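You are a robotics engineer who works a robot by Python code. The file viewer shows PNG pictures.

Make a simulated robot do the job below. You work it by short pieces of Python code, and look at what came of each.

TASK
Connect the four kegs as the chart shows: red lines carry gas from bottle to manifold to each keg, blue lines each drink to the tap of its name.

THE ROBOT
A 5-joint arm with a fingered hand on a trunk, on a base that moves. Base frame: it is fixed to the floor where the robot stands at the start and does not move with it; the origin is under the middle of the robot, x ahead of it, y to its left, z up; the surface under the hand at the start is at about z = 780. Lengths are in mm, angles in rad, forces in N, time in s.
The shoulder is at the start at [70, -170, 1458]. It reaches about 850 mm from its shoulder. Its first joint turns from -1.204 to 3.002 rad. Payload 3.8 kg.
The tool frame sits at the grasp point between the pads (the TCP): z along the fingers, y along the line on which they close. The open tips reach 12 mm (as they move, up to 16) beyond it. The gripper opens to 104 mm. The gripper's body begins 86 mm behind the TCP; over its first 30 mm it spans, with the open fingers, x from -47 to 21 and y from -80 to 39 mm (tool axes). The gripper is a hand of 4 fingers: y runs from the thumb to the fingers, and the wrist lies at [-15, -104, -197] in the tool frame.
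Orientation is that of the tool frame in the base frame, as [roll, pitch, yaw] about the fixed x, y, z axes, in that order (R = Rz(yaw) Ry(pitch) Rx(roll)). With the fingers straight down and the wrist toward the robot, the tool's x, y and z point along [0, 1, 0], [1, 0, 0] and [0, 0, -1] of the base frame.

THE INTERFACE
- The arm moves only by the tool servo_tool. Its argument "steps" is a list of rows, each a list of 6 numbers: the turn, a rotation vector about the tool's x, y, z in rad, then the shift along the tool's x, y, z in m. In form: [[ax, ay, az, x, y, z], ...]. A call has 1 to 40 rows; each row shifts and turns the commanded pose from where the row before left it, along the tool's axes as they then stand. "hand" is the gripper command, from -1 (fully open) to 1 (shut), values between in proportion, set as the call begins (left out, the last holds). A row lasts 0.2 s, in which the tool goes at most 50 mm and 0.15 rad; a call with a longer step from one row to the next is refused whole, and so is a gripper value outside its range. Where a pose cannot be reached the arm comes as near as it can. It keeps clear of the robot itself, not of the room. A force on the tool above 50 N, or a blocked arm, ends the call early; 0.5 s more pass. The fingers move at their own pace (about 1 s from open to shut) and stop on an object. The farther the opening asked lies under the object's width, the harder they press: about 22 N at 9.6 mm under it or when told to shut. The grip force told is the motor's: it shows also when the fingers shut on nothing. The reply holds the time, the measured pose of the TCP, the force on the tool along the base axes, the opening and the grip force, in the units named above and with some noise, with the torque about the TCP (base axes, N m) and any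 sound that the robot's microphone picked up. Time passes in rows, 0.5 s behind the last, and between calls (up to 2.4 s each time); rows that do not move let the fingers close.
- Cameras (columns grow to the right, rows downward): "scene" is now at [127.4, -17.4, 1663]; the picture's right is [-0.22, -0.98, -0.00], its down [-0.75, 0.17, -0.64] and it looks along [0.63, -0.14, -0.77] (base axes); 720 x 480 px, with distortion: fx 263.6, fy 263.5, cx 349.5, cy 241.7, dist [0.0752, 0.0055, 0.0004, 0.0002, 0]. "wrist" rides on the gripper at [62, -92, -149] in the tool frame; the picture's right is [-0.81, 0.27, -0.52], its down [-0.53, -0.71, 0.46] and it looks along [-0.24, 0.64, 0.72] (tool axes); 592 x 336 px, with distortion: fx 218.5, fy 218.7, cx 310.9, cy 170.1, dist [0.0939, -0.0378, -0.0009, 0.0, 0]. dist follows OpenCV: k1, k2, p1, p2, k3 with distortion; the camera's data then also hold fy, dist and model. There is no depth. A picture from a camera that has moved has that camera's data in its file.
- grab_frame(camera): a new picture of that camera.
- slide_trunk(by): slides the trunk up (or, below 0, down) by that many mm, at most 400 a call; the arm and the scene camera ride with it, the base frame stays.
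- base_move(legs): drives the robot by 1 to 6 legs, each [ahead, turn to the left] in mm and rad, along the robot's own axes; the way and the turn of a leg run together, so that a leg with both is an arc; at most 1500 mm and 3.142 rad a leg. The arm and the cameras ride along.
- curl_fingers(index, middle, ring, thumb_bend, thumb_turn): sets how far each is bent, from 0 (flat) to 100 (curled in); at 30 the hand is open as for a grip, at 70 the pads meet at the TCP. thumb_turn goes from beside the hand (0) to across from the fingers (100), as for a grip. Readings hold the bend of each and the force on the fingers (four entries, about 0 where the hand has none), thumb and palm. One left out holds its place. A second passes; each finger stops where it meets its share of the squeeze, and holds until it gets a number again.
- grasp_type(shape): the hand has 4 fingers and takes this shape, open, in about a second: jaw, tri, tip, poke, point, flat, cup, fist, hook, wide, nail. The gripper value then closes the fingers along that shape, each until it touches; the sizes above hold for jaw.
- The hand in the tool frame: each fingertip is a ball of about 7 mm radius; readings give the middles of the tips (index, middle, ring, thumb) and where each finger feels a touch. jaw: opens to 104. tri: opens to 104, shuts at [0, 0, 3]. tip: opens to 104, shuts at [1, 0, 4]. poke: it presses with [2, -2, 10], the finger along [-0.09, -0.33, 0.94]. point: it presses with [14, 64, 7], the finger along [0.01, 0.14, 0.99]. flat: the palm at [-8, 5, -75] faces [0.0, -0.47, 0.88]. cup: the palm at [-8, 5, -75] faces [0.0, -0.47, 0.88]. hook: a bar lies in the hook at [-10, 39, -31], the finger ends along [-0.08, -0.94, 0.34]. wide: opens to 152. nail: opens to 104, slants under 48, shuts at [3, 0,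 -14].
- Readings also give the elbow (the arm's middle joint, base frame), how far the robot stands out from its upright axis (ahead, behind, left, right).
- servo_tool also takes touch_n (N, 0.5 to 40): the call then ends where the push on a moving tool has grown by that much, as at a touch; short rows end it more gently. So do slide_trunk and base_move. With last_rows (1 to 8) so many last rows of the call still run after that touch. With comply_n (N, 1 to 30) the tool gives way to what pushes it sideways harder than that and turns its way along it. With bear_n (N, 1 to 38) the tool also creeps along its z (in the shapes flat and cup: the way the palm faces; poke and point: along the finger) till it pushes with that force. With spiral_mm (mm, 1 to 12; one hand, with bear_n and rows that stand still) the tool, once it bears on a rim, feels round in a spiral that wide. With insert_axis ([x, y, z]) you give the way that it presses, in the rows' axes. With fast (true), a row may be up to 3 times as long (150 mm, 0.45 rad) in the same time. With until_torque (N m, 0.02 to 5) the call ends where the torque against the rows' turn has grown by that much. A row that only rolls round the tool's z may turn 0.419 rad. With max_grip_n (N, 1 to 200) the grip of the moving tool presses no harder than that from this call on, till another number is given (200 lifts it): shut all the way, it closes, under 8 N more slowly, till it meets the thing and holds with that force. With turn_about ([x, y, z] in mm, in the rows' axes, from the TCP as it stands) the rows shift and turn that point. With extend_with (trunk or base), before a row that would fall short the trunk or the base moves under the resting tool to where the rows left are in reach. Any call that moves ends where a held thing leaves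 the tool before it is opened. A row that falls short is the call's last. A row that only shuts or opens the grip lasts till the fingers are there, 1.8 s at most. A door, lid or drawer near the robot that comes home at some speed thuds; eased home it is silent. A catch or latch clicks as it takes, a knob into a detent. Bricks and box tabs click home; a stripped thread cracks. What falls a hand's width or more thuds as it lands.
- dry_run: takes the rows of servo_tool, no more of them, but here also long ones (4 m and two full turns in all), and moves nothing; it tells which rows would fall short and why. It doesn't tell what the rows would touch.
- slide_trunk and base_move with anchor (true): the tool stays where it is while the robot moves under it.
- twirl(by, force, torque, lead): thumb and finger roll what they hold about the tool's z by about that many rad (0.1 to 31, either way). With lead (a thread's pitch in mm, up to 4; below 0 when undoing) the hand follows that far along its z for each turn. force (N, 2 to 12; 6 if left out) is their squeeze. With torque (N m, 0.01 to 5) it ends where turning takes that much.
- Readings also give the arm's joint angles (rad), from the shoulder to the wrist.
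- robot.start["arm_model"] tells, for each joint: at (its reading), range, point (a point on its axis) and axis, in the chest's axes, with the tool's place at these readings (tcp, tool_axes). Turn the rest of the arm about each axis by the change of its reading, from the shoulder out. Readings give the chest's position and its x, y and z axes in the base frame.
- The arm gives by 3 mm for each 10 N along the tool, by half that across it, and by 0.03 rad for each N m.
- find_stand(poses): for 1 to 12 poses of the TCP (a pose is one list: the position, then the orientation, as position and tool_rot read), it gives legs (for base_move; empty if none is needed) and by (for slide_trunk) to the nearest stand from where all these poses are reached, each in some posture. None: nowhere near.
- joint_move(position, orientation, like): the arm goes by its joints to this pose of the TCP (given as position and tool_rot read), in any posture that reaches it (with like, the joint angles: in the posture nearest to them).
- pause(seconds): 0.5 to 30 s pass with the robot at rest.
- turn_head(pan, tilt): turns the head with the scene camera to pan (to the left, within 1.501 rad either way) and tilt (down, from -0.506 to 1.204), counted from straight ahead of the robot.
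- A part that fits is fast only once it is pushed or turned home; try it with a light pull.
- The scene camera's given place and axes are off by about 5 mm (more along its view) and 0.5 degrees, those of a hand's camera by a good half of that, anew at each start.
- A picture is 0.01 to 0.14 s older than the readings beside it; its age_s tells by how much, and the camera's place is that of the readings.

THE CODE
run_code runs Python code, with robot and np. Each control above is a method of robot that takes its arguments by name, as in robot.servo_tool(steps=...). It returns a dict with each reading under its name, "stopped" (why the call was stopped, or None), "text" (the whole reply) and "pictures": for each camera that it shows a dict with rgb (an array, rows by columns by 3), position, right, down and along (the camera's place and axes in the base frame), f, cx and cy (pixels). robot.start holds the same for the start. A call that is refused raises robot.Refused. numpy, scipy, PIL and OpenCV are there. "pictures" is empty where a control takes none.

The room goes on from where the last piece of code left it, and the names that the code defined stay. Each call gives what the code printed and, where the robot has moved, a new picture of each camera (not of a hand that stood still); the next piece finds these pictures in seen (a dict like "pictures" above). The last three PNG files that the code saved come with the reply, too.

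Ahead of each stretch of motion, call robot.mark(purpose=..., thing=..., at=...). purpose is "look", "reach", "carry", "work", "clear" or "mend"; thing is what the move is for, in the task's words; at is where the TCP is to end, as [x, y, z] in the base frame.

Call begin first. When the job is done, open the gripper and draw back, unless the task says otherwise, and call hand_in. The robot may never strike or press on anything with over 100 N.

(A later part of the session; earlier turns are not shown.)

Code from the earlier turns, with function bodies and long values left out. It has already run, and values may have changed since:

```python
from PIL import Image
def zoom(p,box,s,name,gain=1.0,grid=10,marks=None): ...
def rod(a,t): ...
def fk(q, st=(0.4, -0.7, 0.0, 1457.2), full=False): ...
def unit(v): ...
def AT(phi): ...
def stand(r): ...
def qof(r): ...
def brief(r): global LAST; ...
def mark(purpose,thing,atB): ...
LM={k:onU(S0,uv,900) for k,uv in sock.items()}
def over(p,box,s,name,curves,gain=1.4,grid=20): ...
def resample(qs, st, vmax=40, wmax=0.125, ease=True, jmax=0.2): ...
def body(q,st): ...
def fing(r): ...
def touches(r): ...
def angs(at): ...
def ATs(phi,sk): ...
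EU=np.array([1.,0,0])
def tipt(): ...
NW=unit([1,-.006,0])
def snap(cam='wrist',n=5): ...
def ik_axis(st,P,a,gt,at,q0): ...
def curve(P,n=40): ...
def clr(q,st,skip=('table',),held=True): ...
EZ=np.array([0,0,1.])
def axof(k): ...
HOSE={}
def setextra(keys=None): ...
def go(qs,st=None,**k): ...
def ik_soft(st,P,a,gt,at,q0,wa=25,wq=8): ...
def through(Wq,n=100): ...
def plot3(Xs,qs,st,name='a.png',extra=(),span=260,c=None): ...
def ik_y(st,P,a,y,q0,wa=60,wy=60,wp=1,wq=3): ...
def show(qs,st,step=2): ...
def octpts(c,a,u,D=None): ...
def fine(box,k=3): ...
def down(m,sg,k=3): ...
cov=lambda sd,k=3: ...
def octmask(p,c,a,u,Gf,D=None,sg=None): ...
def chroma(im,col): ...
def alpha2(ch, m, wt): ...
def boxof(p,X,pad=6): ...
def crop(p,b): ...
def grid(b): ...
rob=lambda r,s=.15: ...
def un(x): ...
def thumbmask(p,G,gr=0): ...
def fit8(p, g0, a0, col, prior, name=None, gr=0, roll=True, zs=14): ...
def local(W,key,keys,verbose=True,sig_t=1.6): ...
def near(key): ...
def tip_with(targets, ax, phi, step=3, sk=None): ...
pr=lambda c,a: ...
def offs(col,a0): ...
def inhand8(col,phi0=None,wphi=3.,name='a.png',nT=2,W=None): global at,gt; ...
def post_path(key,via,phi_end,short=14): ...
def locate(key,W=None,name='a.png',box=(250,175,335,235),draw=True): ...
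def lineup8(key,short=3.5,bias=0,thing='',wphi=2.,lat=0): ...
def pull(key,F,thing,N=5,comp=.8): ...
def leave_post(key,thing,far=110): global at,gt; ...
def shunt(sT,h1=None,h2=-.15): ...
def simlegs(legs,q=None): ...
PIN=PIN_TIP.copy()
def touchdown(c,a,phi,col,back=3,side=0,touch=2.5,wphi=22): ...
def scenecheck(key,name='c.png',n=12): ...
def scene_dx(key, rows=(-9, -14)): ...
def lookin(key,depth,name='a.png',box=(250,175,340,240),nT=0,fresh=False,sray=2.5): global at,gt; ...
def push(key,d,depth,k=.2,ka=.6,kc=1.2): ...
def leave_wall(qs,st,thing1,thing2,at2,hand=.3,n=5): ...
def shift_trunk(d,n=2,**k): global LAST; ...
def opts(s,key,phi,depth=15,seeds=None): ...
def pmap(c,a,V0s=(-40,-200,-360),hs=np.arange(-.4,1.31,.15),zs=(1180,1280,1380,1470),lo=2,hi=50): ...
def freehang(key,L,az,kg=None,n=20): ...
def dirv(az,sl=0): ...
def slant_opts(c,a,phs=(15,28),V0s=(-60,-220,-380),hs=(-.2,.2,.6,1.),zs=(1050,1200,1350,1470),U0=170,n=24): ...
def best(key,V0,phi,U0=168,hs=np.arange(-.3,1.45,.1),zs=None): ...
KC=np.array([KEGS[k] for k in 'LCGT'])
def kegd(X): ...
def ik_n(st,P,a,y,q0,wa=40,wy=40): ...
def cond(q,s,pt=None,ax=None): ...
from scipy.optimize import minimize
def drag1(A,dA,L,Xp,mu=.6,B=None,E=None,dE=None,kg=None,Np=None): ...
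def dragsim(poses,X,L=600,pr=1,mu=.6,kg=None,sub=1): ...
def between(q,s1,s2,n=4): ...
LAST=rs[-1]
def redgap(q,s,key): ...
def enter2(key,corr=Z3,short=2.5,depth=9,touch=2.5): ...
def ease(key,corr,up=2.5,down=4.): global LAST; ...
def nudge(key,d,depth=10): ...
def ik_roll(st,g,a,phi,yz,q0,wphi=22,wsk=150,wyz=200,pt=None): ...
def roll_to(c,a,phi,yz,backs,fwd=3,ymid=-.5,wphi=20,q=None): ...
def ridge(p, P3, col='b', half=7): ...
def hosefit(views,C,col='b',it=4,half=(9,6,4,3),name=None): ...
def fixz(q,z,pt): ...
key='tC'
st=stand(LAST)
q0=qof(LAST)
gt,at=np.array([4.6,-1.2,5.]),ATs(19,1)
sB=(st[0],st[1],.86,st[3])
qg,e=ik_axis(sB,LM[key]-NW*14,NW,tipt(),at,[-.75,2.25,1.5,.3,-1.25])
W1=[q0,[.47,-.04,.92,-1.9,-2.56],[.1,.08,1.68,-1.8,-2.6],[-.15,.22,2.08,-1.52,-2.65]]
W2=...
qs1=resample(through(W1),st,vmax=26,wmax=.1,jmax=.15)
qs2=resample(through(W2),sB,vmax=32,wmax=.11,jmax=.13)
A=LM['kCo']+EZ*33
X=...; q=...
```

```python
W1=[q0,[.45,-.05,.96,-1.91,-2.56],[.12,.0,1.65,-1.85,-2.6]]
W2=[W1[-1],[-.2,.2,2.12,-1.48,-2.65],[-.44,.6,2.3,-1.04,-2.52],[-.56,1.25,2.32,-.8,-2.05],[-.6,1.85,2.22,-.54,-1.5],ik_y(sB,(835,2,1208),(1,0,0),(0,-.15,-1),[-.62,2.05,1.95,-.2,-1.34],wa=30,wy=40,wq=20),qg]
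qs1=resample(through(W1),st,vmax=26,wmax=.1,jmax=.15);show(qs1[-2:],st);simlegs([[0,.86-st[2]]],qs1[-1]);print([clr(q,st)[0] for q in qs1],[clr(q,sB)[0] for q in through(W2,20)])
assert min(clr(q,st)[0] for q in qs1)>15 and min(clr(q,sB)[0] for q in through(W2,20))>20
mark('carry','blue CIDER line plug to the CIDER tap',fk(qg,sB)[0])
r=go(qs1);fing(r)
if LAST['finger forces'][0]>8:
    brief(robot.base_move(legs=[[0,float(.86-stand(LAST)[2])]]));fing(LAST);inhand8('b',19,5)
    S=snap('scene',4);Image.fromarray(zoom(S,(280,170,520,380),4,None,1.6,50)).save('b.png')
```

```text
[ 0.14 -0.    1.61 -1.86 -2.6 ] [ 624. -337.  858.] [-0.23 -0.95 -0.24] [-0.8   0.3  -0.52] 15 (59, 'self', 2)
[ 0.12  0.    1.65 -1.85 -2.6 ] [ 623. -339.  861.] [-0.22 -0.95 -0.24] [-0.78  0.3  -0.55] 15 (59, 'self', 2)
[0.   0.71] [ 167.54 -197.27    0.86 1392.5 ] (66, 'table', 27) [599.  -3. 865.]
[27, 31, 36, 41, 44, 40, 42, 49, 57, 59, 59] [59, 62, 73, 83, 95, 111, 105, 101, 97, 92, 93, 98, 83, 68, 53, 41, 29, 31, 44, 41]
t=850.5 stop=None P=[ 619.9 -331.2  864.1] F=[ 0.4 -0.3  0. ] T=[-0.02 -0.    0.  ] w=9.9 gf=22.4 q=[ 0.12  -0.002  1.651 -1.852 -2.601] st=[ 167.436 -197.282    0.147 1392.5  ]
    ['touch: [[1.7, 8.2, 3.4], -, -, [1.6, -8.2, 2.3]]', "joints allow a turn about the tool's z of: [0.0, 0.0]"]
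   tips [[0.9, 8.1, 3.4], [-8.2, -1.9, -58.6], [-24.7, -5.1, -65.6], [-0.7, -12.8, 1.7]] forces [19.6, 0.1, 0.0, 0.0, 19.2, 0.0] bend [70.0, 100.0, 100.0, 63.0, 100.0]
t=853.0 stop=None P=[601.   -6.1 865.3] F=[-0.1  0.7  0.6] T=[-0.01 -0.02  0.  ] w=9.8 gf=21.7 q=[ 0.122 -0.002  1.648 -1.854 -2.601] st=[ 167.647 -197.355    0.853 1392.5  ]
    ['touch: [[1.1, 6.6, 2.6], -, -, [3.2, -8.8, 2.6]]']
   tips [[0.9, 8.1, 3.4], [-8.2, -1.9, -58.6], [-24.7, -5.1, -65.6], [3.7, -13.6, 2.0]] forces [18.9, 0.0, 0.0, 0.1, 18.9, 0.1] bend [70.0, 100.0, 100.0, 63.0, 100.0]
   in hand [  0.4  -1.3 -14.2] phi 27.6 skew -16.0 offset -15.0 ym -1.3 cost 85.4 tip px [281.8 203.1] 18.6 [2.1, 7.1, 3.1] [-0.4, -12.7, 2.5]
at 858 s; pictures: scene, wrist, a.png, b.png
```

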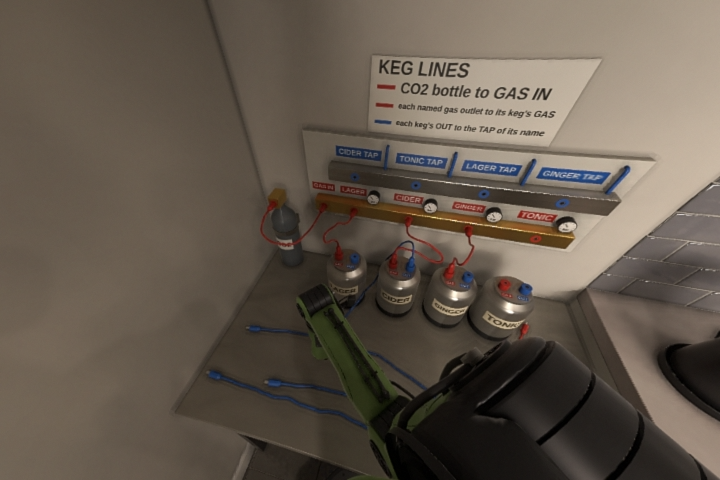

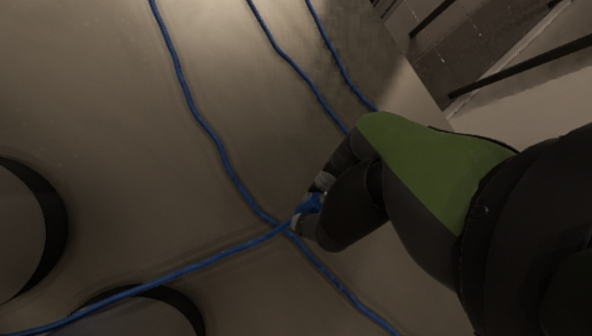

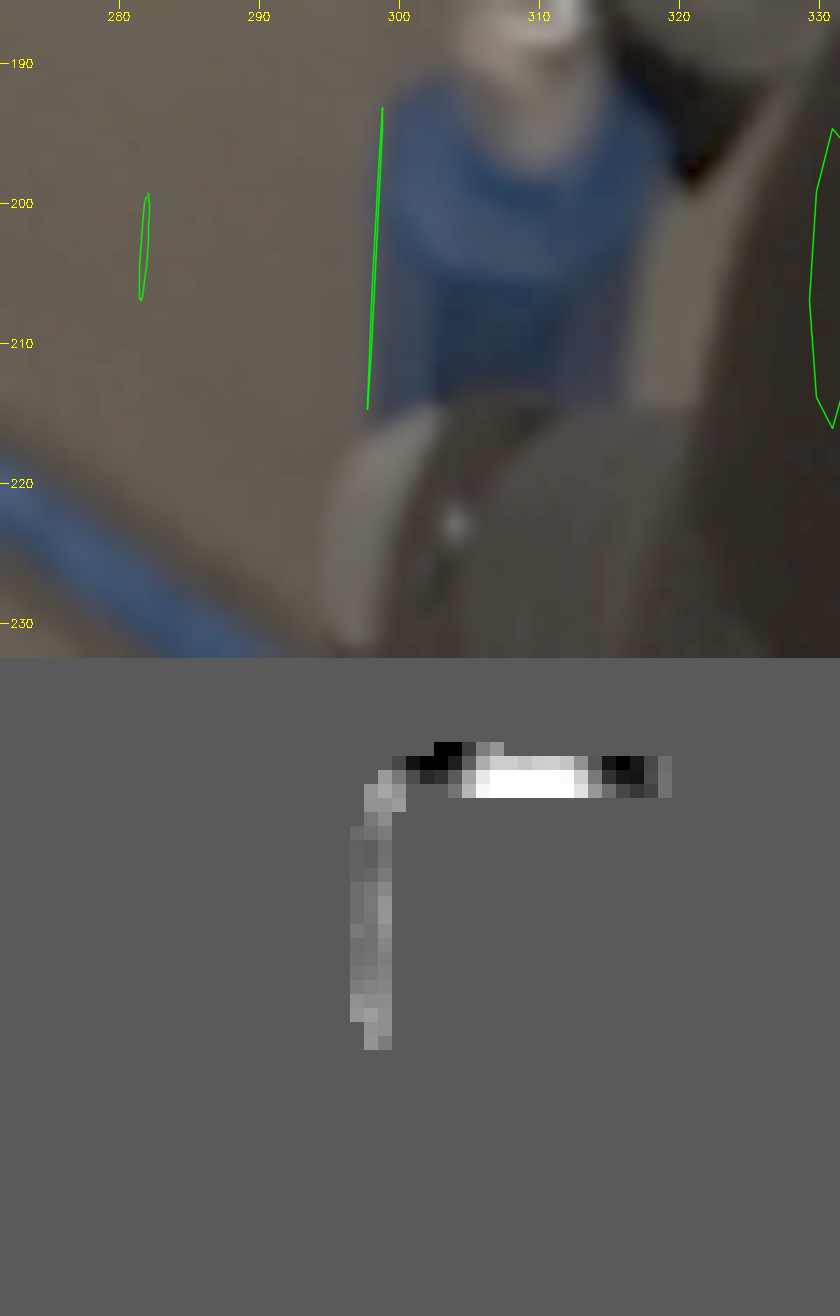

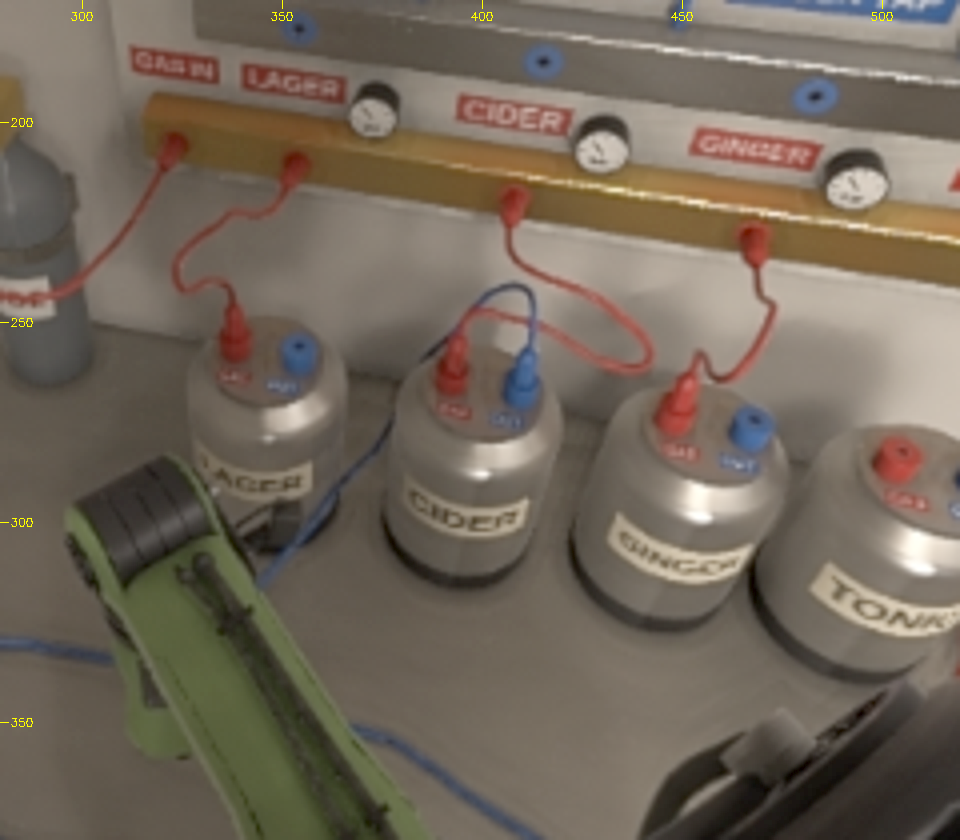

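```python
def loopsim(poses,key,X,L=556,kg=2.5e-7,pr=4,g=None,a=None,ret=False):
    g=gt if g is None else g;a=at if a is None else a;A=LM[key]-axof(key)*33;dA=-axof(key);Xs=[];Ms=[]
    for i,(q,s) in enumerate(poses):
        p_,R=fk(q,s);Pb,rb=body(q,s);keep=[j for j in range(len(rb)) if j not in(25,26,27)]
        X,M=drag1(A,dA,L,X,mu=0,E=p_+R@(g-a*19),dE=R@a,kg=kg,B=(Pb[keep],rb[keep]));t=unit(X[-1]-X[-2]);Me=np.cross(R@a,t)*2/(L/(len(X)-1))*2600;Xs.append(X);Ms.append((R[:,1]@Me,np.cross(R[:,1],R@a)@Me))
        if pr and (i%pr==0 or i==len(poses)-1): print((p_+R@g).round(),(R@a).round(2),'y',R[:,1].round(1),'My',round(Ms[-1][0]),'Mf',round(Ms[-1][1]),'mid',X[len(X)//2].round(),clr(q,s)[:2])
    return Xs,np.array(Ms)
gN,aN=np.array([3.,-1.2,5.]),ATs(17,0);stN=stand(LAST);sA=(stN[0],stN[1],.147,stN[3]);sB=(stN[0],stN[1],.853,stN[3]);gt_bad,at_bad=gt.copy(),at.copy();gt,at=gN,aN
qR=np.array([.62,-.075,.48,-1.78,-2.59]);XR=curve([LM['kCo']+EZ*33,(815,-180,1085),(770,-130,1060),(735,-120,960),(715,-150,860),(670,-205,800),(608,-272,787)],21)
qH=np.array([-.6,1.85,2.22,-.54,-1.5])
Wa=[qR,[.45,-.05,.96,-1.91,-2.56],[.12,.0,1.65,-1.85,-2.6],[-.2,.2,2.12,-1.48,-2.65],[-.44,.6,2.3,-1.04,-2.52],[-.56,1.25,2.32,-.8,-2.05],qH]
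Qa=resample(through(Wa),sA,vmax=25,wmax=.1,jmax=.13);Qb=resample(through([qH,[-.62,2.05,1.95,-.2,-1.34],qg]),sB,vmax=20)
for k in (len(Qa),22,14):
    print('turn after',k,'of',len(Qa));poses=[(q,sA) for q in Qa[:k]]+between(Qa[k-1],sA,sB,14)+[(q,sB) for q in Qa[k:]]+[(q,sB) for q in Qb];Xs,Ms=loopsim(poses,'kCo',XR,pr=5);print(Ms[:,0].min().round(),Ms[:,0].max().round())
```

```text
turn after 32 of 32
[ 595. -289.  789.] [-0.24 -0.97 -0.02] y [-1.   0.2 -0. ] My -11 Mf 0 mid [670. -96. 956.] (28, 'kegC')
[ 626. -308.  822.] [-0.29 -0.95 -0.09] y [-0.9  0.3 -0.2] My -4 Mf 5 mid [682. -86. 969.] (41, 'x3')
[ 621. -343.  867.] [-0.21 -0.95 -0.21] y [-0.8  0.3 -0.6] My -1 Mf 10 mid [ 659. -104. 1002.] (61, 'self')
[ 633. -406.  941.] [-0.   -0.99 -0.16] y [-0.4  0.1 -0.9] My -6 Mf 11 mid [ 632. -147. 1040.] (84, 'self')
[ 645. -453. 1037.] [ 0.26 -0.96  0.04] y [-0.1 -0.1 -1. ] My -7 Mf 7 mid [ 618. -183. 1076.] (132, 'self')
[ 680. -478. 1119.] [ 0.45 -0.88  0.17] y [ 0.1 -0.1 -1. ] My -7 Mf 5 mid [ 617. -213. 1107.] (156, 'kegT')
[ 738. -457. 1180.] [ 0.6  -0.79  0.11] y [ 0.1 -0.1 -1. ] My -9 Mf 5 mid [ 629. -209. 1149.] (125, 'x3')
[ 783. -335. 1184.] [ 0.75 -0.65  0.11] y [ 0.1 -0.1 -1. ] My -10 Mf 4 mid [ 651. -115. 1142.] (5, 'x3')
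[ 797. -177. 1184.] [ 0.89 -0.44  0.11] y [ 0.1 -0.1 -1. ] My 6 Mf 8 mid [ 753.    2. 1089.] (51, 'x3')
[ 773.  -21. 1184.] [ 0.97 -0.21  0.11] y [ 0.1 -0.  -1. ] My -7 Mf 10 mid [ 609. -155. 1113.] (51, 'x1')
[ 829.   -4. 1202.] [ 0.99 -0.14  0.08] y [ 0.1 -0.1 -1. ] My -1 Mf 8 mid [ 628. -122. 1137.] (32, 'x1')
[ 879.   -2. 1203.] [ 1.   -0.04  0.02] y [ 0.  -0.2 -1. ] My 5 Mf 5 mid [ 649. -105. 1157.] (40, 'tapbar')
-11.0 12.0
turn after 22 of 32
[ 595. -289.  789.] [-0.24 -0.97 -0.02] y [-1.   0.2 -0. ] My -11 Mf 0 mid [670. -96. 956.] (28, 'kegC')
[ 626. -308.  822.] [-0.29 -0.95 -0.09] y [-0.9  0.3 -0.2] My -4 Mf 5 mid [682. -86. 969.] (41, 'x3')
[ 621. -343.  867.] [-0.21 -0.95 -0.21] y [-0.8  0.3 -0.6] My -1 Mf 10 mid [ 659. -104. 1002.] (61, 'self')
[ 633. -406.  941.] [-0.   -0.99 -0.16] y [-0.4  0.1 -0.9] My -6 Mf 11 mid [ 632. -147. 1040.] (84, 'self')
[ 645. -453. 1037.] [ 0.26 -0.96  0.04] y [-0.1 -0.1 -1. ] My -7 Mf 7 mid [ 618. -183. 1076.] (132, 'self')
[ 693. -360. 1054.] [ 0.5  -0.86  0.1 ] y [ 0.  -0.1 -1. ] My -4 Mf 9 mid [ 644. -107. 1075.] (90, 'x3')
[ 717. -224. 1054.] [ 0.7  -0.71  0.1 ] y [ 0.  -0.1 -1. ] My 7 Mf 8 mid [ 724.  -13. 1085.] (78, 'x3')
[ 707.  -86. 1054.] [ 0.85 -0.52  0.1 ] y [ 0.1 -0.1 -1. ] My 25 Mf 7 mid [ 784.   30. 1077.] (98, 'kegC')
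[ 744.  -68. 1135.] [ 0.93 -0.33  0.17] y [ 0.2 -0.  -1. ] My 13 Mf 21 mid [ 779.   16. 1011.] (98, 'x3')
[ 773.  -21. 1184.] [ 0.97 -0.21  0.11] y [ 0.1 -0.  -1. ] My -7 Mf 10 mid [ 609. -155. 1113.] (51, 'x1')
[ 829.   -4. 1202.] [ 0.99 -0.14  0.08] y [ 0.1 -0.1 -1. ] My -1 Mf 8 mid [ 628. -122. 1137.] (32, 'x1')
[ 879.   -2. 1203.] [ 1.   -0.04  0.02] y [ 0.  -0.2 -1. ] My 5 Mf 5 mid [ 649. -105. 1157.] (40, 'tapbar')
-11.0 25.0
turn after 14 of 32
[ 595. -289.  789.] [-0.24 -0.97 -0.02] y [-1.   0.2 -0. ] My -11 Mf 0 mid [670. -96. 956.] (28, 'kegC')
[ 626. -308.  822.] [-0.29 -0.95 -0.09] y [-0.9  0.3 -0.2] My -4 Mf 5 mid [682. -86. 969.] (41, 'x3')
[ 621. -343.  867.] [-0.21 -0.95 -0.21] y [-0.8  0.3 -0.6] My -1 Mf 10 mid [ 659. -104. 1002.] (61, 'self')
[ 645. -335.  908.] [ 0.   -0.98 -0.21] y [-0.6  0.2 -0.8] My -1 Mf 10 mid [ 661.  -90. 1027.] (73, 'self')
[ 664. -212.  908.] [ 0.25 -0.95 -0.21] y [-0.6  0.  -0.8] My 5 Mf 0 mid [ 709.  -21. 1059.] (73, 'self')
[652. -87. 908.] [ 0.48 -0.85 -0.21] y [-0.6 -0.1 -0.8] My 2 Mf -18 mid [ 708.   -5. 1095.] (73, 'self')
[667. -63. 958.] [ 0.68 -0.72 -0.12] y [-0.3 -0.2 -0.9] My -1 Mf -19 mid [ 687.  -28. 1139.] (92, 'self')
[ 707.  -86. 1054.] [ 0.85 -0.52  0.1 ] y [ 0.1 -0.1 -1. ] My -15 Mf -6 mid [ 618. -168. 1158.] (98, 'kegC')
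[ 744.  -68. 1135.] [ 0.93 -0.33  0.17] y [ 0.2 -0.  -1. ] My -6 Mf -8 mid [ 654. -166. 1211.] (98, 'x3')
[ 773.  -21. 1184.] [ 0.97 -0.21  0.11] y [ 0.1 -0.  -1. ] My -10 Mf -17 mid [ 722. -151. 1260.] (51, 'x1')
[ 829.   -4. 1202.] [ 0.99 -0.14  0.08] y [ 0.1 -0.1 -1. ] My -9 Mf -21 mid [ 787. -142. 1279.] (32, 'x1')
[ 879.   -2. 1203.] [ 1.   -0.04  0.02] y [ 0.  -0.2 -1. ] My -11 Mf -29 mid [ 854. -144. 1284.] (40, 'tapbar')
-18.0 5.0
at 858 s; pictures: none, as the robot has not moved
```

```python
st=stand(LAST);setextra(['R5','R2','R1','R3'])
W=snap();tp=np.array(LAST['fingertips'])
g_,a_=fit8(W,[1,-2,0],AT(-80),'b',lambda g,a:[(g[1]+2)/.5],'a.png');print(g_.round(1),angs(a_),fit8.cost,LAST['fingertips'],touches(LAST))
for h in (.853,.65,.5):
  s=(st[0],st[1],h,st[3])
  for c_ in ((560,-330),(560,-400),(500,-400)):
    for az in (-90,-110):
        q=ik_roll(s,np.array([*c_,792.]),dirv(az),40,0,[.3,.3,1.,-1.8,-2.2],wphi=2);p_,R=fk(q,s);print(h,c_,az,q.round(2),angs(R.T@dirv(az)),R[2,1].round(2),np.linalg.norm(p_+R@PIN-[*c_,792]).round(1),clr(q,s,()))
```

```text
[-0.7 -1.6 -5.3] phi -102.7 skew 5.9 27.505605472625955 [[2.1, 7.1, 3.1], [-8.2, -1.9, -58.6], [-24.7, -5.1, -65.6], [-0.4, -12.7, 2.5]] [array([0.7, 6.7, 3.4]), None, None, array([ 0.5, -7.7,  2.6])]
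0.853 (560, -330) -90 [ 0.34  0.28  0.38 -1.91 -2.16] phi 62.4 skew 0.0 0.0 0.0 (-13, 'table', 20)
0.853 (560, -330) -110 [ 0.48  0.29  0.09 -1.79 -2.06] phi 65.9 skew 15.2 -0.05 11.3 (-7, 'table', 20)
0.853 (560, -400) -90 [ 0.26  0.35  0.35 -1.84 -2.2 ] phi 65.7 skew 0.0 0.0 0.0 (-16, 'table', 20)
0.853 (560, -400) -110 [ 0.39  0.37  0.09 -1.76 -2.12] phi 68.7 skew 15.3 -0.04 12.4 (-8, 'table', 20)
0.853 (500, -400) -90 [ 0.13  0.28  0.49 -1.95 -2.05] phi 72.5 skew -1.0 0.0 1.6 (-22, 'table', 20)
0.853 (500, -400) -110 [ 0.33  0.3   0.09 -1.79 -1.98] phi 76.1 skew 14.3 -0.02 8.8 (-15, 'table', 20)
0.65 (560, -330) -90 [ 0.35  0.21  0.59 -1.95 -2.32] phi 47.7 skew -3.8 0.02 10.4 (-11, 'table', 20)
0.65 (560, -330) -110 [ 0.58  0.22  0.09 -1.77 -2.13] phi 56.3 skew 7.0 -0.04 6.5 (-4, 'table', 20)
0.65 (560, -400) -90 [ 0.23  0.3   0.69 -1.95 -2.38] phi 50.7 skew -2.3 0.01 8.9 (-12, 'table', 20)
0.65 (560, -400) -110 [ 0.52  0.31  0.09 -1.75 -2.2 ] phi 58.6 skew 6.4 -0.03 6.5 (-5, 'table', 20)
0.65 (500, -400) -90 [ 0.2   0.25  0.61 -1.95 -2.21] phi 58.2 skew -7.4 0.02 18.1 (-27, 'table', 20)
0.65 (500, -400) -110 [ 0.45  0.26  0.09 -1.8  -2.05] phi 67.2 skew 4.3 -0.01 3.3 (-14, 'table', 20)
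0.5 (560, -330) -90 [ 0.34  0.16  0.74 -1.95 -2.5 ] phi 34.5 skew -3.6 0.02 18.1 (-8, 'table', 20)
0.5 (560, -330) -110 [ 0.65  0.16  0.09 -1.75 -2.19] phi 48.3 skew 2.6 -0.02 2.9 (-1, 'table', 20)
0.5 (560, -400) -90 [ 0.24  0.25  0.84 -1.95 -2.55] phi 37.7 skew -2.1 0.0 16.2 (-9, 'table', 20)
0.5 (560, -400) -110 [ 0.61  0.26  0.09 -1.73 -2.27] phi 50.2 skew 1.7 -0.01 2.1 (-2, 'table', 20)
0.5 (500, -400) -90 [-0.05  0.22  1.23 -1.95 -2.53] phi 34.3 skew 2.5 -0.08 29.1 (-22, 'table', 20)
0.5 (500, -400) -110 [ 0.39  0.21  0.39 -1.94 -2.12] phi 59.9 skew 0.0 0.0 0.0 (-12, 'table', 20)
at 861 s; pictures: a.png
```

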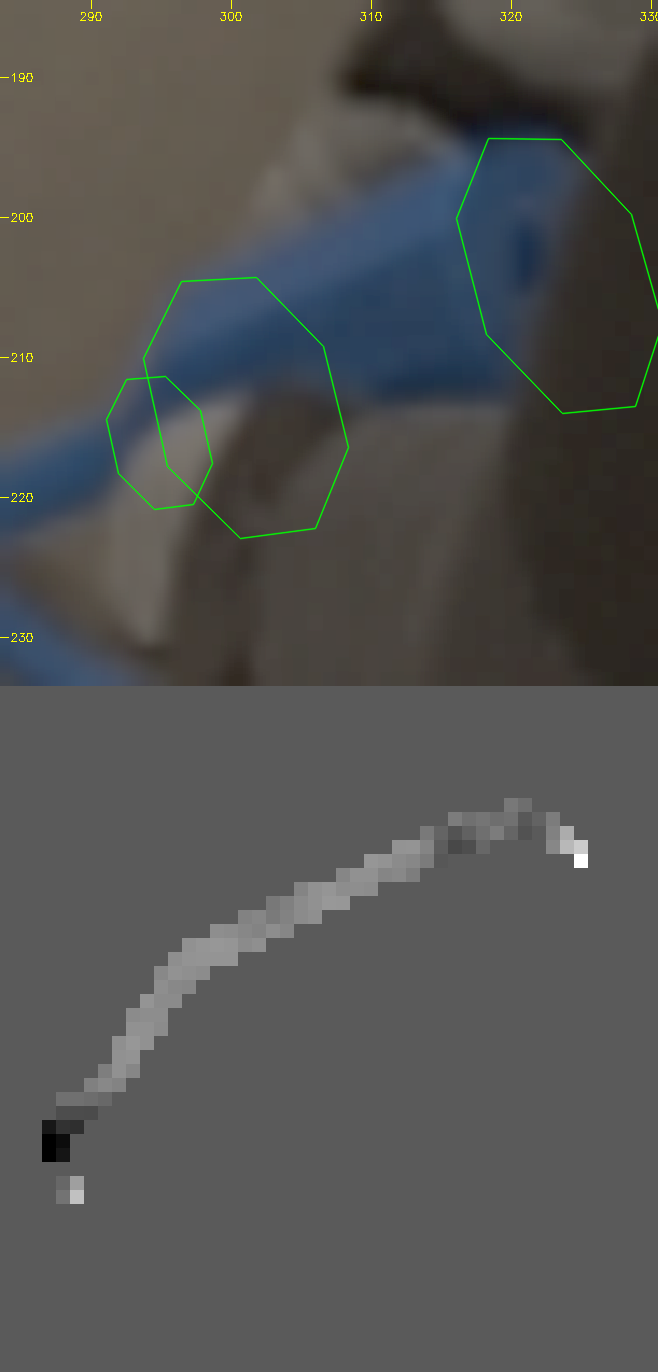

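```python
mark('mend','blue CIDER line plug: swing it back in the pinch',(620,-331,864))
brief(robot.base_move(legs=[[0,float(.17-stand(LAST)[2])]]));fing(LAST)
W=snap();over(W,(240,150,380,270),7,'a.png',[],1.9,10)
S=snap('scene',6);Image.fromarray(zoom(S,(190,215,390,400),5,None,1.6,50)).save('b.png')
```

```text
t=863.3 stop=None P=[ 623.5 -322.1  863.6] F=[-0.8 -0.4 -0.1] T=[0.   0.04 0.01] w=9.8 gf=22.3 q=[ 0.122 -0.002  1.648 -1.852 -2.601] st=[ 167.51  -197.071    0.168 1392.5  ]
    ['touch: [[1.4, 6.8, 4.0], -, -, [2.7, -7.6, 1.8]]']
   tips [[0.5, 8.4, 2.8], [-8.2, -1.9, -58.6], [-24.7, -5.1, -65.6], [3.6, -13.4, 2.4]] forces [18.9, 0.1, 0.0, 0.0, 18.7, 0.0] bend [70.0, 100.0, 100.0, 63.0, 100.0]
at 865 s; pictures: scene, wrist, a.png, b.png
```

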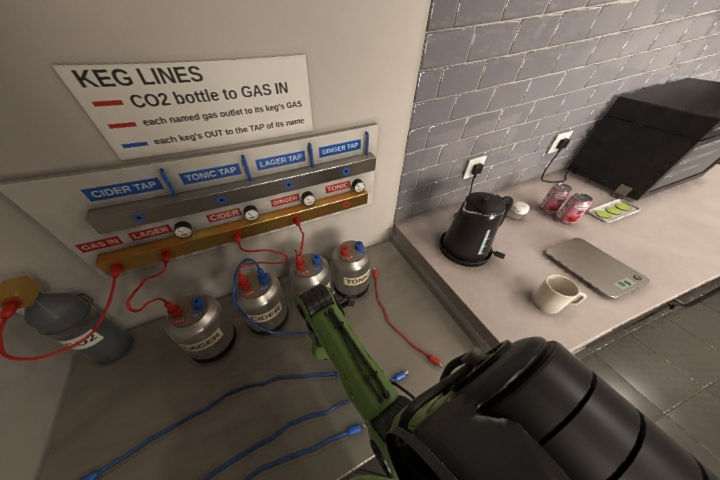

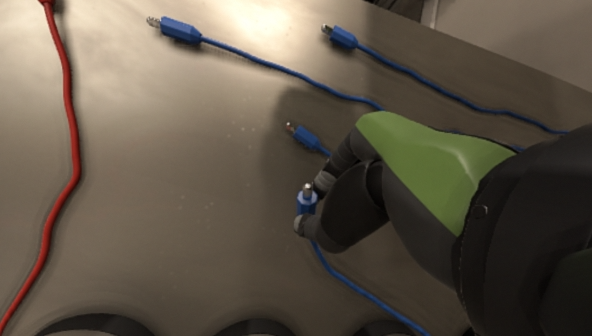

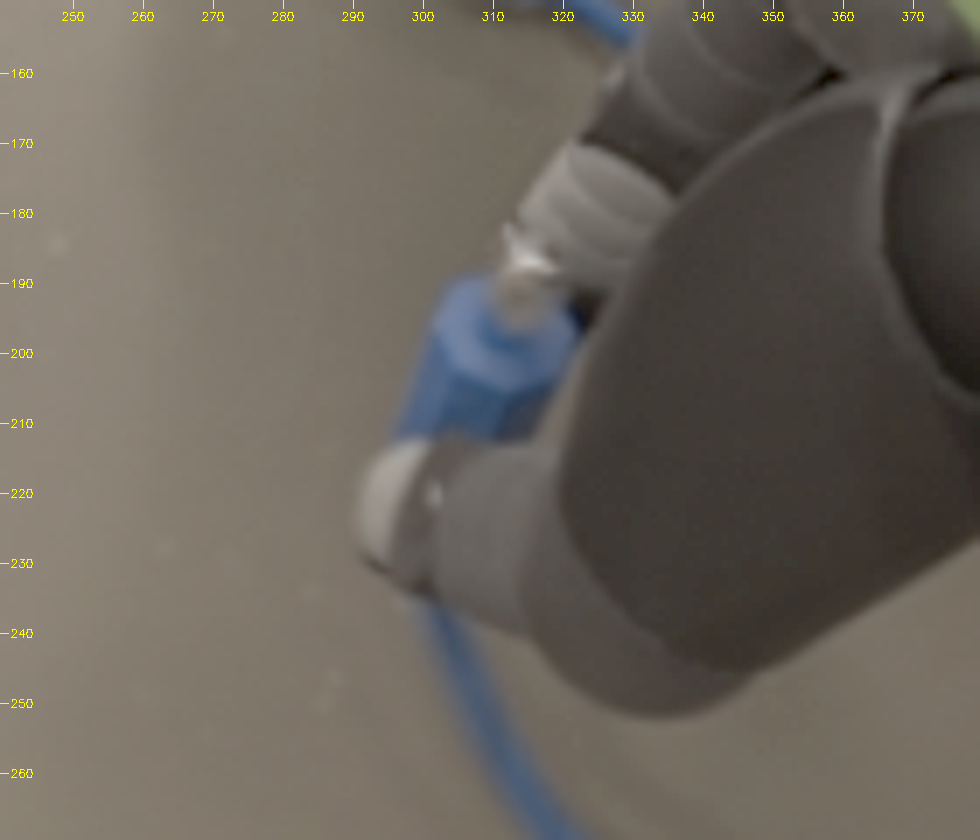

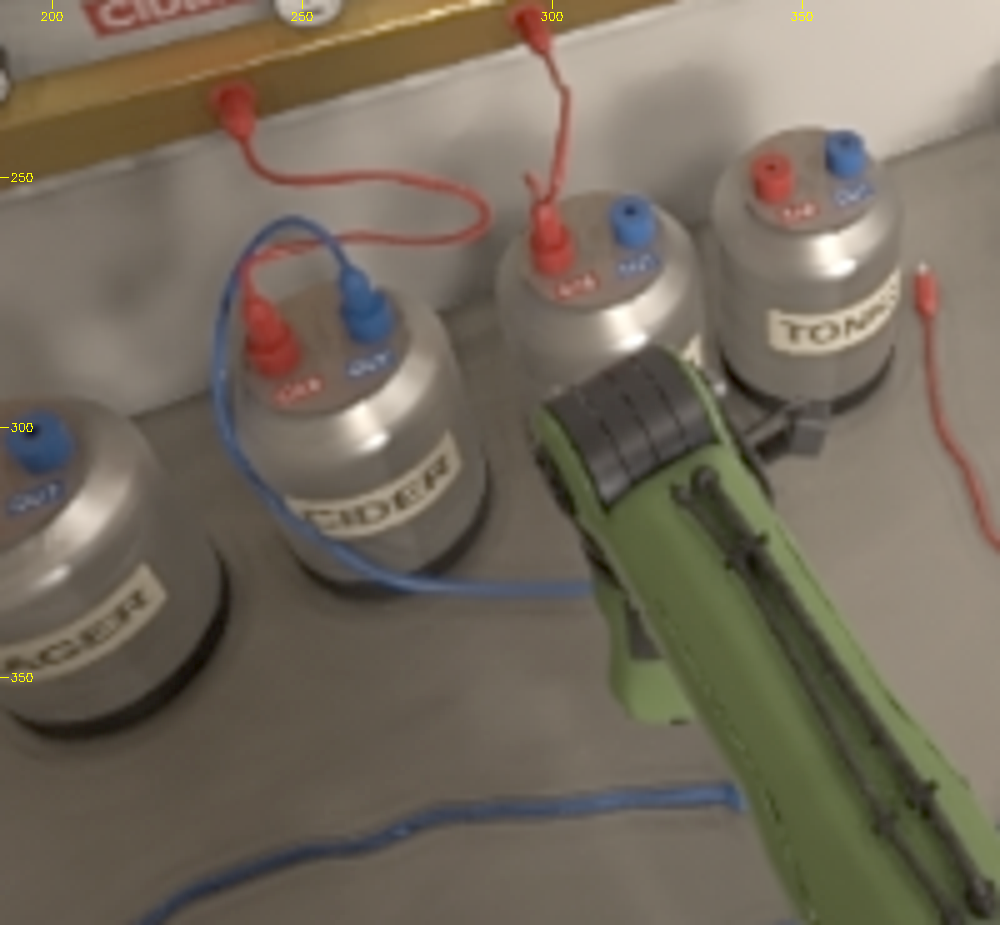

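```python
st=stand(LAST);q0=qof(LAST);gt,at=gN.copy(),aN.copy();Wq=[q0]
for P_,a_,sd in (((610,-365,950),(-.35,-.93,-.1),[0,.05,1.9,-1.7,-2.4]),((600,-410,1070),(-.45,-.88,.1),[-.1,.1,2.1,-1.5,-2.2]),((600,-435,1190),(-.45,-.85,.3),[0,.2,2.2,-1.5,-2.])):
    Wq.append(ik_soft(st,P_,unit(a_),gt,at,sd,wa=40,wq=8))
qs=resample(through(Wq),st,vmax=28,wmax=.1,jmax=.13);show(qs,st,2)
for q in Wq: p_,R=fk(q,st);print(R[:,2].round(2),(R.T@unit(np.array([822,-130,1050])-p_)).round(2),np.linalg.norm(np.array([822,-144,1040])-p_).round())
```

```text
[ 0.12 -0.    1.65 -1.85 -2.6 ] [ 626. -326.  861.] [-0.2  -0.96 -0.21] [-0.79  0.28 -0.54] 15 (59, 'self', 2)
[ 0.05  0.01  1.84 -1.88 -2.54] [ 614. -338.  890.] [-0.24 -0.94 -0.22] [-0.72  0.33 -0.61] 16 (57, 'self', 4)
[-0.02  0.06  2.05 -1.91 -2.44] [ 609. -361.  937.] [-0.3  -0.92 -0.24] [-0.6   0.38 -0.7 ] 16 (63, 'self', 4)
[-0.04  0.11  2.22 -1.91 -2.35] [ 615. -379.  986.] [-0.32 -0.9  -0.28] [-0.46  0.41 -0.79] 15 (74, 'self', 0)
[-0.05  0.18  2.37 -1.91 -2.26] [ 617. -399. 1034.] [-0.34 -0.89 -0.32] [-0.31  0.42 -0.85] 13 (84, 'self', 0)
[-0.03  0.28  2.41 -1.91 -2.08] [ 624. -430. 1064.] [-0.42 -0.83 -0.36] [-0.15  0.45 -0.88] 11 (97, 'self', 0)
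[ 0.06  0.34  2.41 -1.91 -1.92] [ 648. -447. 1102.] [-0.48 -0.76 -0.44] [ 0.02  0.49 -0.87] 8 (105, 'self', 0)
[ 0.14  0.39  2.41 -1.91 -1.8 ] [ 669. -456. 1138.] [-0.49 -0.69 -0.53] [ 0.17  0.53 -0.83] 6 (96, 'x3', 15)
[ 0.16  0.39  2.41 -1.91 -1.78] [ 672. -458. 1144.] [-0.49 -0.68 -0.55] [ 0.19  0.53 -0.83] 5 (95, 'x3', 15)
[ 0.49 -0.23 -0.84] [-0.73 -0.61 -0.31] 319.0
[ 0.64 -0.35 -0.68] [-0.95 -0.31 -0.03] 317.0
[ 0.75 -0.49 -0.44] [-0.97  0.23  0.06] 337.0
[ 0.67 -0.68 -0.28] [-0.6   0.76 -0.25] 359.0
at 865 s; pictures: none, as the robot has not moved
```

```python
Wq=[q0,[-.12,.15,2.05,-1.65,-2.5],[-.2,.4,2.28,-1.5,-2.2],[-.14,.62,2.36,-1.42,-1.95]]
qs=resample(through(Wq),st,vmax=26,wmax=.1,jmax=.13);show(qs,st,3);assert min(clr(q,st)[0] for q in qs)>40
mark('mend','blue CIDER line: lift the hose off the red loop',fk(qs[-1],st)[0])
r=go(qs);fing(r)
W=snap();over(W,(200,130,400,290),5,'a.png',[],1.9,10)
S=snap('scene',6);Image.fromarray(zoom(S,(190,195,420,380),4.5,None,1.6,50)).save('b.png')
```

```text
[ 0.12 -0.    1.65 -1.85 -2.6 ] [ 626. -326.  861.] [-0.2  -0.96 -0.21] [-0.79  0.28 -0.54] 15 (59, 'self', 2)
[-0.05  0.08  1.92 -1.72 -2.56] [ 619. -368.  892.] [-0.18 -0.96 -0.21] [-0.63  0.28 -0.72] 14 (70, 'self', 0)
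[-0.15  0.21  2.12 -1.61 -2.44] [ 631. -413.  951.] [-0.18 -0.96 -0.21] [-0.42  0.27 -0.87] 11 (87, 'self', 0)
[-0.2   0.37  2.26 -1.52 -2.24] [ 645. -451. 1013.] [-0.21 -0.95 -0.24] [-0.19  0.28 -0.94] 7 (108, 'self', 0)
[-0.18  0.52  2.33 -1.45 -2.06] [ 671. -476. 1078.] [-0.2  -0.94 -0.28] [ 0.01  0.28 -0.96] 2 (127, 'self', 0)
[-0.14  0.62  2.36 -1.42 -1.95] [ 689. -489. 1121.] [-0.19 -0.93 -0.31] [ 0.14  0.29 -0.95] -2 (128, 'x3', 15)
[-0.14  0.62  2.36 -1.42 -1.95] [ 689. -489. 1121.] [-0.19 -0.93 -0.31] [ 0.14  0.29 -0.95] -2 (128, 'x3', 15)
t=868.8 stop=None P=[ 686.4 -482.4 1121.7] F=[-0.  -0.4 -0.2] T=[-0.05  0.01  0.  ] w=9.8 gf=21.8 q=[-0.134  0.614  2.363 -1.428 -1.957] st=[ 167.375 -197.592    0.169 1392.5  ]
    ['touch: [[1.6, 7.7, 3.4], -, -, [2.2, -7.8, 1.5]]', "joints allow a turn about the tool's z of: [0.0, 0.0]"]
   tips [[0.5, 8.4, 2.8], [-8.2, -1.9, -58.6], [-24.7, -5.1, -65.6], [2.4, -12.4, 1.5]] forces [19.4, 0.0, 0.0, 0.0, 18.8, 0.0] bend [70.0, 100.0, 100.0, 63.0, 100.0]
at 871 s; pictures: scene, wrist, a.png, b.png
```

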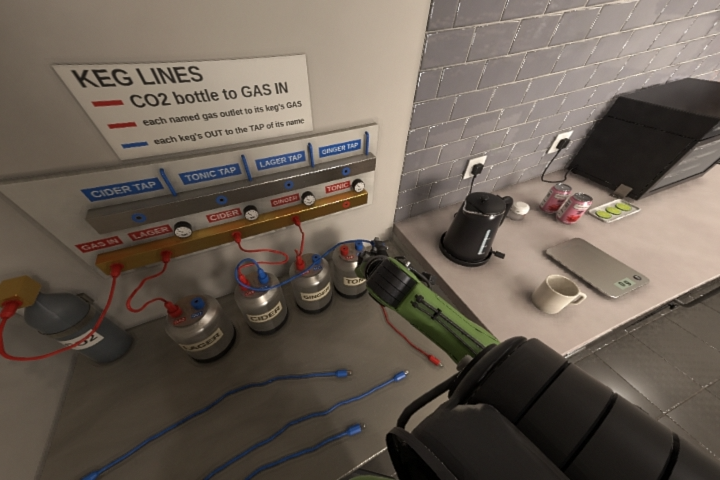

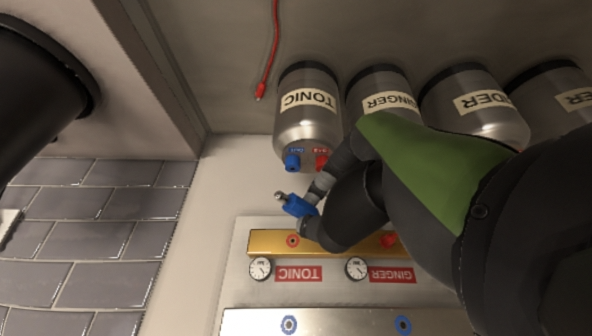

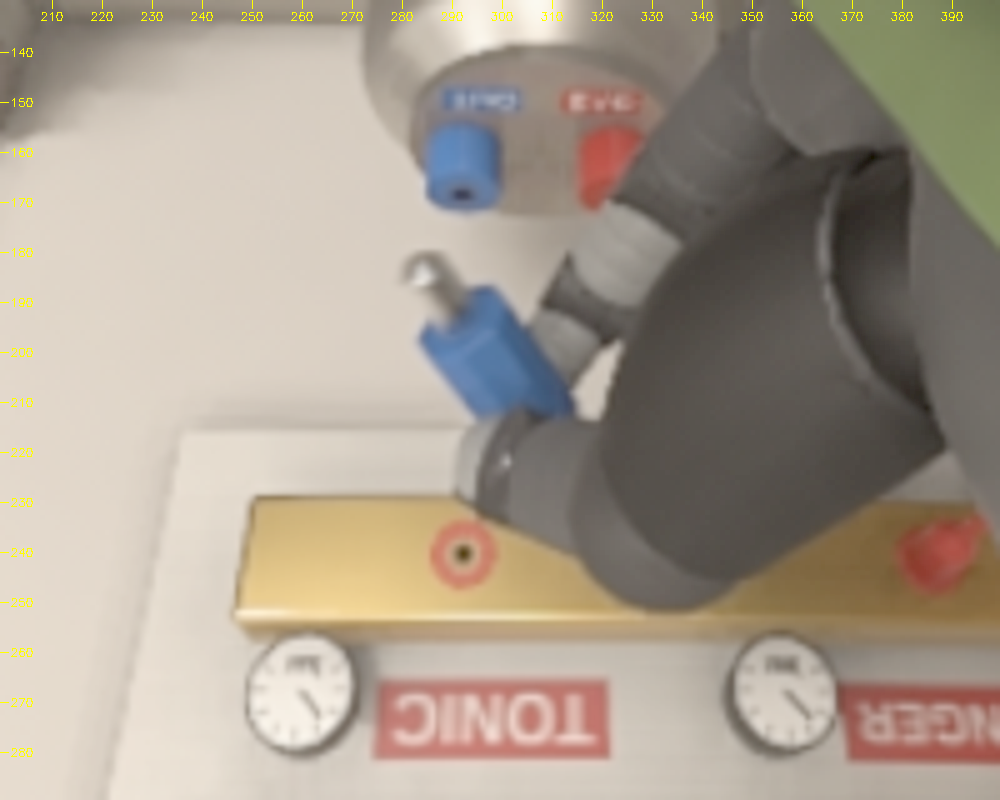

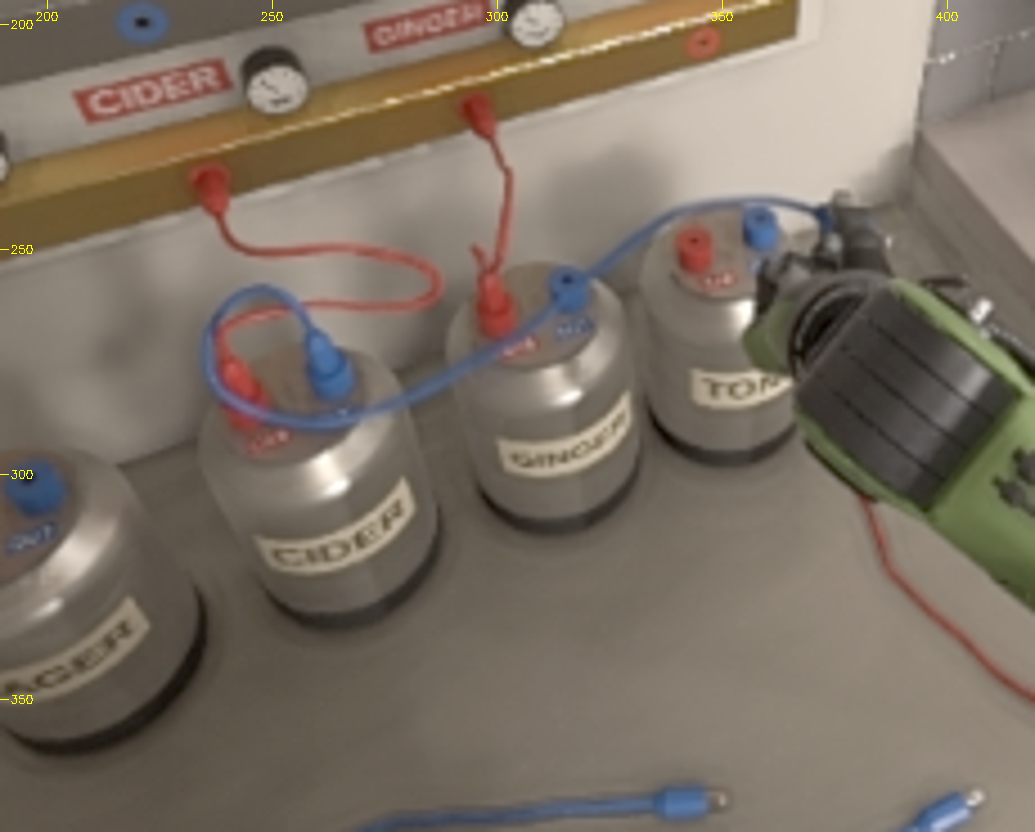

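```python
def transport(T,u):
    for t0,t1 in zip(T[:-1],T[1:]):
        b=np.cross(t0,t1);n=np.linalg.norm(b)
        if n>1e-9: u=rod(b/n,np.arctan2(n,t0@t1))@u
    return u
def twist(X,dA,dE,yv,u0=None):
    t=np.diff(X,axis=0);t/=np.linalg.norm(t,axis=1)[:,None];u=transport(np.vstack([dA,t,dE]),(EU if abs(dA[2])>.9 else EZ) if u0 is None else u0);yv=unit(yv-dE*(yv@dE));return np.arctan2(np.cross(u,yv)@dE,u@yv)
def twists(poses,Xs,key): return np.degrees(np.unwrap([twist(X,-axof(key),fk(q,s)[1]@at,fk(q,s)[1][:,1]) for (q,s),X in zip(poses,Xs)]))
XH=curve([LM['kCo']+EZ*33,(826,-192,1060),(845,-160,1080),(835,-115,1040),(790,-105,950),(750,-140,850),(700,-190,795),(640,-245,786),(608,-272,787)],21)
poses=[(q,sA) for q in Qa]+between(Qa[-1],sA,sB,20)+[(q,sB) for q in Qb];Xs,Ms=loopsim(poses,'kCo',XH,pr=0)
tw=twists([poses[0]]+poses,[XH]+Xs,'kCo');print((tw-tw[0]).round()[::3],(tw-tw[0])[-1])
plot3(Xs[::5]+[Xs[-1]],[qg],sB,span=330,c=(720,-220,1050))
```

```text
[  0.  92.  95. 112. 148. 184. 222. 256. 283. 300. 313. 315. 302. 290. 279. 280. 304. 364. 299. 287. 276.] 275.57279891663
at 871 s; pictures: a.png
```

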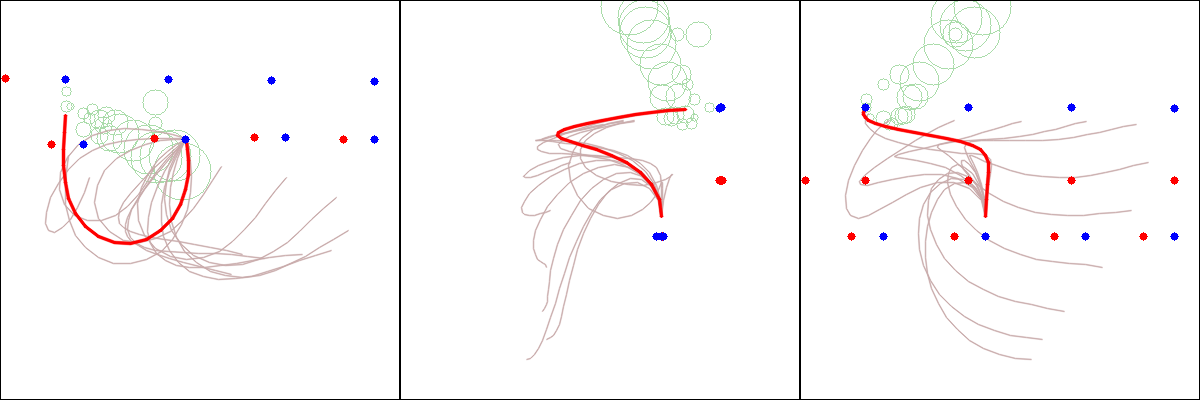

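```python
def rodtw(A,dA,E,dE,yv,L,Xp,th_prev,psi_prev,gj=.75,kg=2.5e-7,B=None,obst=None):
    # clamped-clamped rod with twist; th_prev: twist, psi_prev: measured angle in the previous state
    n=len(Xp)-1;l=L/n;w=np.ones(n+1);w[0]=w[-1]=2;kt=2e-5;u0=EU if abs(dA[2])>.9 else EZ;yv=unit(yv-dE*(yv@dE));state=[th_prev,psi_prev]
    def psi(T):
        u=u0.copy();c=(T[:-1]*T[1:]).sum(1)
        for i in range(len(T)-1): u=u-(u@T[i+1])/(1+c[i])*(T[i]+T[i+1])
        return np.arctan2(np.cross(u,yv)@dE,u@yv),c
    def fg(x):
        u=x.reshape(n,3);nu=np.linalg.norm(u,axis=1)[:,None];t=u/nu;X=A+l*np.cumsum(t,0);T=np.vstack([dA,t,dE]);dT=np.diff(T,axis=0)
        En=(w*(dT**2).sum(1)).sum()/l/2+kg*l*X[:,2].sum();g=w[:,None]*dT/l;g=g[:-1]-g[1:];G=np.zeros((n,3));G[:,2]=kg*l
        ps,c=psi(T);th=state[0]+(ps-state[1]+np.pi)%(2*np.pi)-np.pi;kb=np.cross(T[:-1],T[1:])/(1+c)[:,None];En+=gj*th*th/L/2;g=g+gj*th/L*(kb[:-1]+kb[1:])*SGN
        p=np.maximum(0,784-X[:,2]);En+=kt*(p**2).sum()/2;G[:,2]-=kt*p
        d=X[:,None,:2]-KC[None];r=np.linalg.norm(d,axis=-1);j=r.argmin(1);i=np.arange(n);rr=r[i,j];pr_=np.maximum(0,69-rr);pz=np.maximum(0,968-X[:,2]);m=pr_<pz
        En+=kt*(np.minimum(pr_,pz)**2).sum()/2;G[:,:2]-=(kt*pr_*m/rr)[:,None]*d[i,j];G[:,2]-=kt*pz*~m*(pr_>0)
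        pw=np.maximum(0,X[:,0]-912);En+=kt*(pw**2).sum()/2;G[:,0]+=kt*pw
        if B is not None:
            d=X[:,None]-B[0][None];r=np.linalg.norm(d,axis=-1);pp=np.maximum(0,B[1]+3-r);pp[-1]=0;En+=kt*(pp**2).sum()/2;G-=kt*((pp/r)[...,None]*d).sum(1)
        En+=kt*((X[-1]-E)**2).sum()/2;G[-1]+=kt*(X[-1]-E);g=g+l*np.cumsum(G[::-1],0)[::-1];fg.X,fg.th,fg.ps=X,th,ps
        return En*1e3,((g-t*(g*t).sum(1)[:,None])/nu).ravel()*1e3
    x=np.diff(Xp,axis=0);x=(x/np.linalg.norm(x,axis=1)[:,None]).ravel()
    if rodtw.test:
        e0,g0=fg(x);v=np.random.randn(len(x))*1e-5;print('grad check',fg(x+v)[0]-e0,g0@v)
    def cb(xk): fg(xk);state[:]=[fg.th,fg.ps]
    x=minimize(fg,x,jac=True,method='L-BFGS-B',callback=cb,options=dict(maxiter=400,ftol=1e-12,gtol=1e-5,maxcor=25)).x;fg(x)
    return np.vstack([A,fg.X]),fg.th,fg.ps
def twsim(poses,key,X,th=0.,gj=.75,kg=2.5e-7,pr=5,L=556,ps=None):
    A=LM[key]-axof(key)*33;dA=-axof(key);Xs=[];Ms=[]
    for i,(q,s) in enumerate(poses):
        p_,R=fk(q,s);Pb,rb=body(q,s);keep=[j for j in range(len(rb)) if j not in(25,26,27)]
        if ps is None: ps=twist(X,dA,R@at,R[:,1])
        X,th,ps=rodtw(A,dA,p_+R@(gt-at*19),R@at,R[:,1],L,X,th,ps,gj,kg,(Pb[keep],rb[keep]));t=unit(X[-1]-X[-2]);Me=np.cross(R@at,t)*2/(L/(len(X)-1))*2600;Xs.append(X);Ms.append((R[:,1]@Me,np.cross(R[:,1],R@at)@Me,np.degrees(th)))
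        if pr and (i%pr==0 or i==len(poses)-1): print((p_+R@gt).round(),(R@at).round(2),'My',round(Ms[-1][0]),'Mf',round(Ms[-1][1]),'tw',round(Ms[-1][2]),'mid',X[len(X)//2].round())
    twsim.end=(X,th,ps);return Xs,np.array(Ms)
rodtw.test=True
for SGN in (1,-1): twsim(poses[:1],'kCo',XH,th=3.,pr=0)
rodtw.test=False
```

```text
grad check -0.0005338155199297034 -0.0005339506073471945
grad check 0.0003086156285121433 0.0002794762141961205
at 871 s; pictures: none, as the robot has not moved
```

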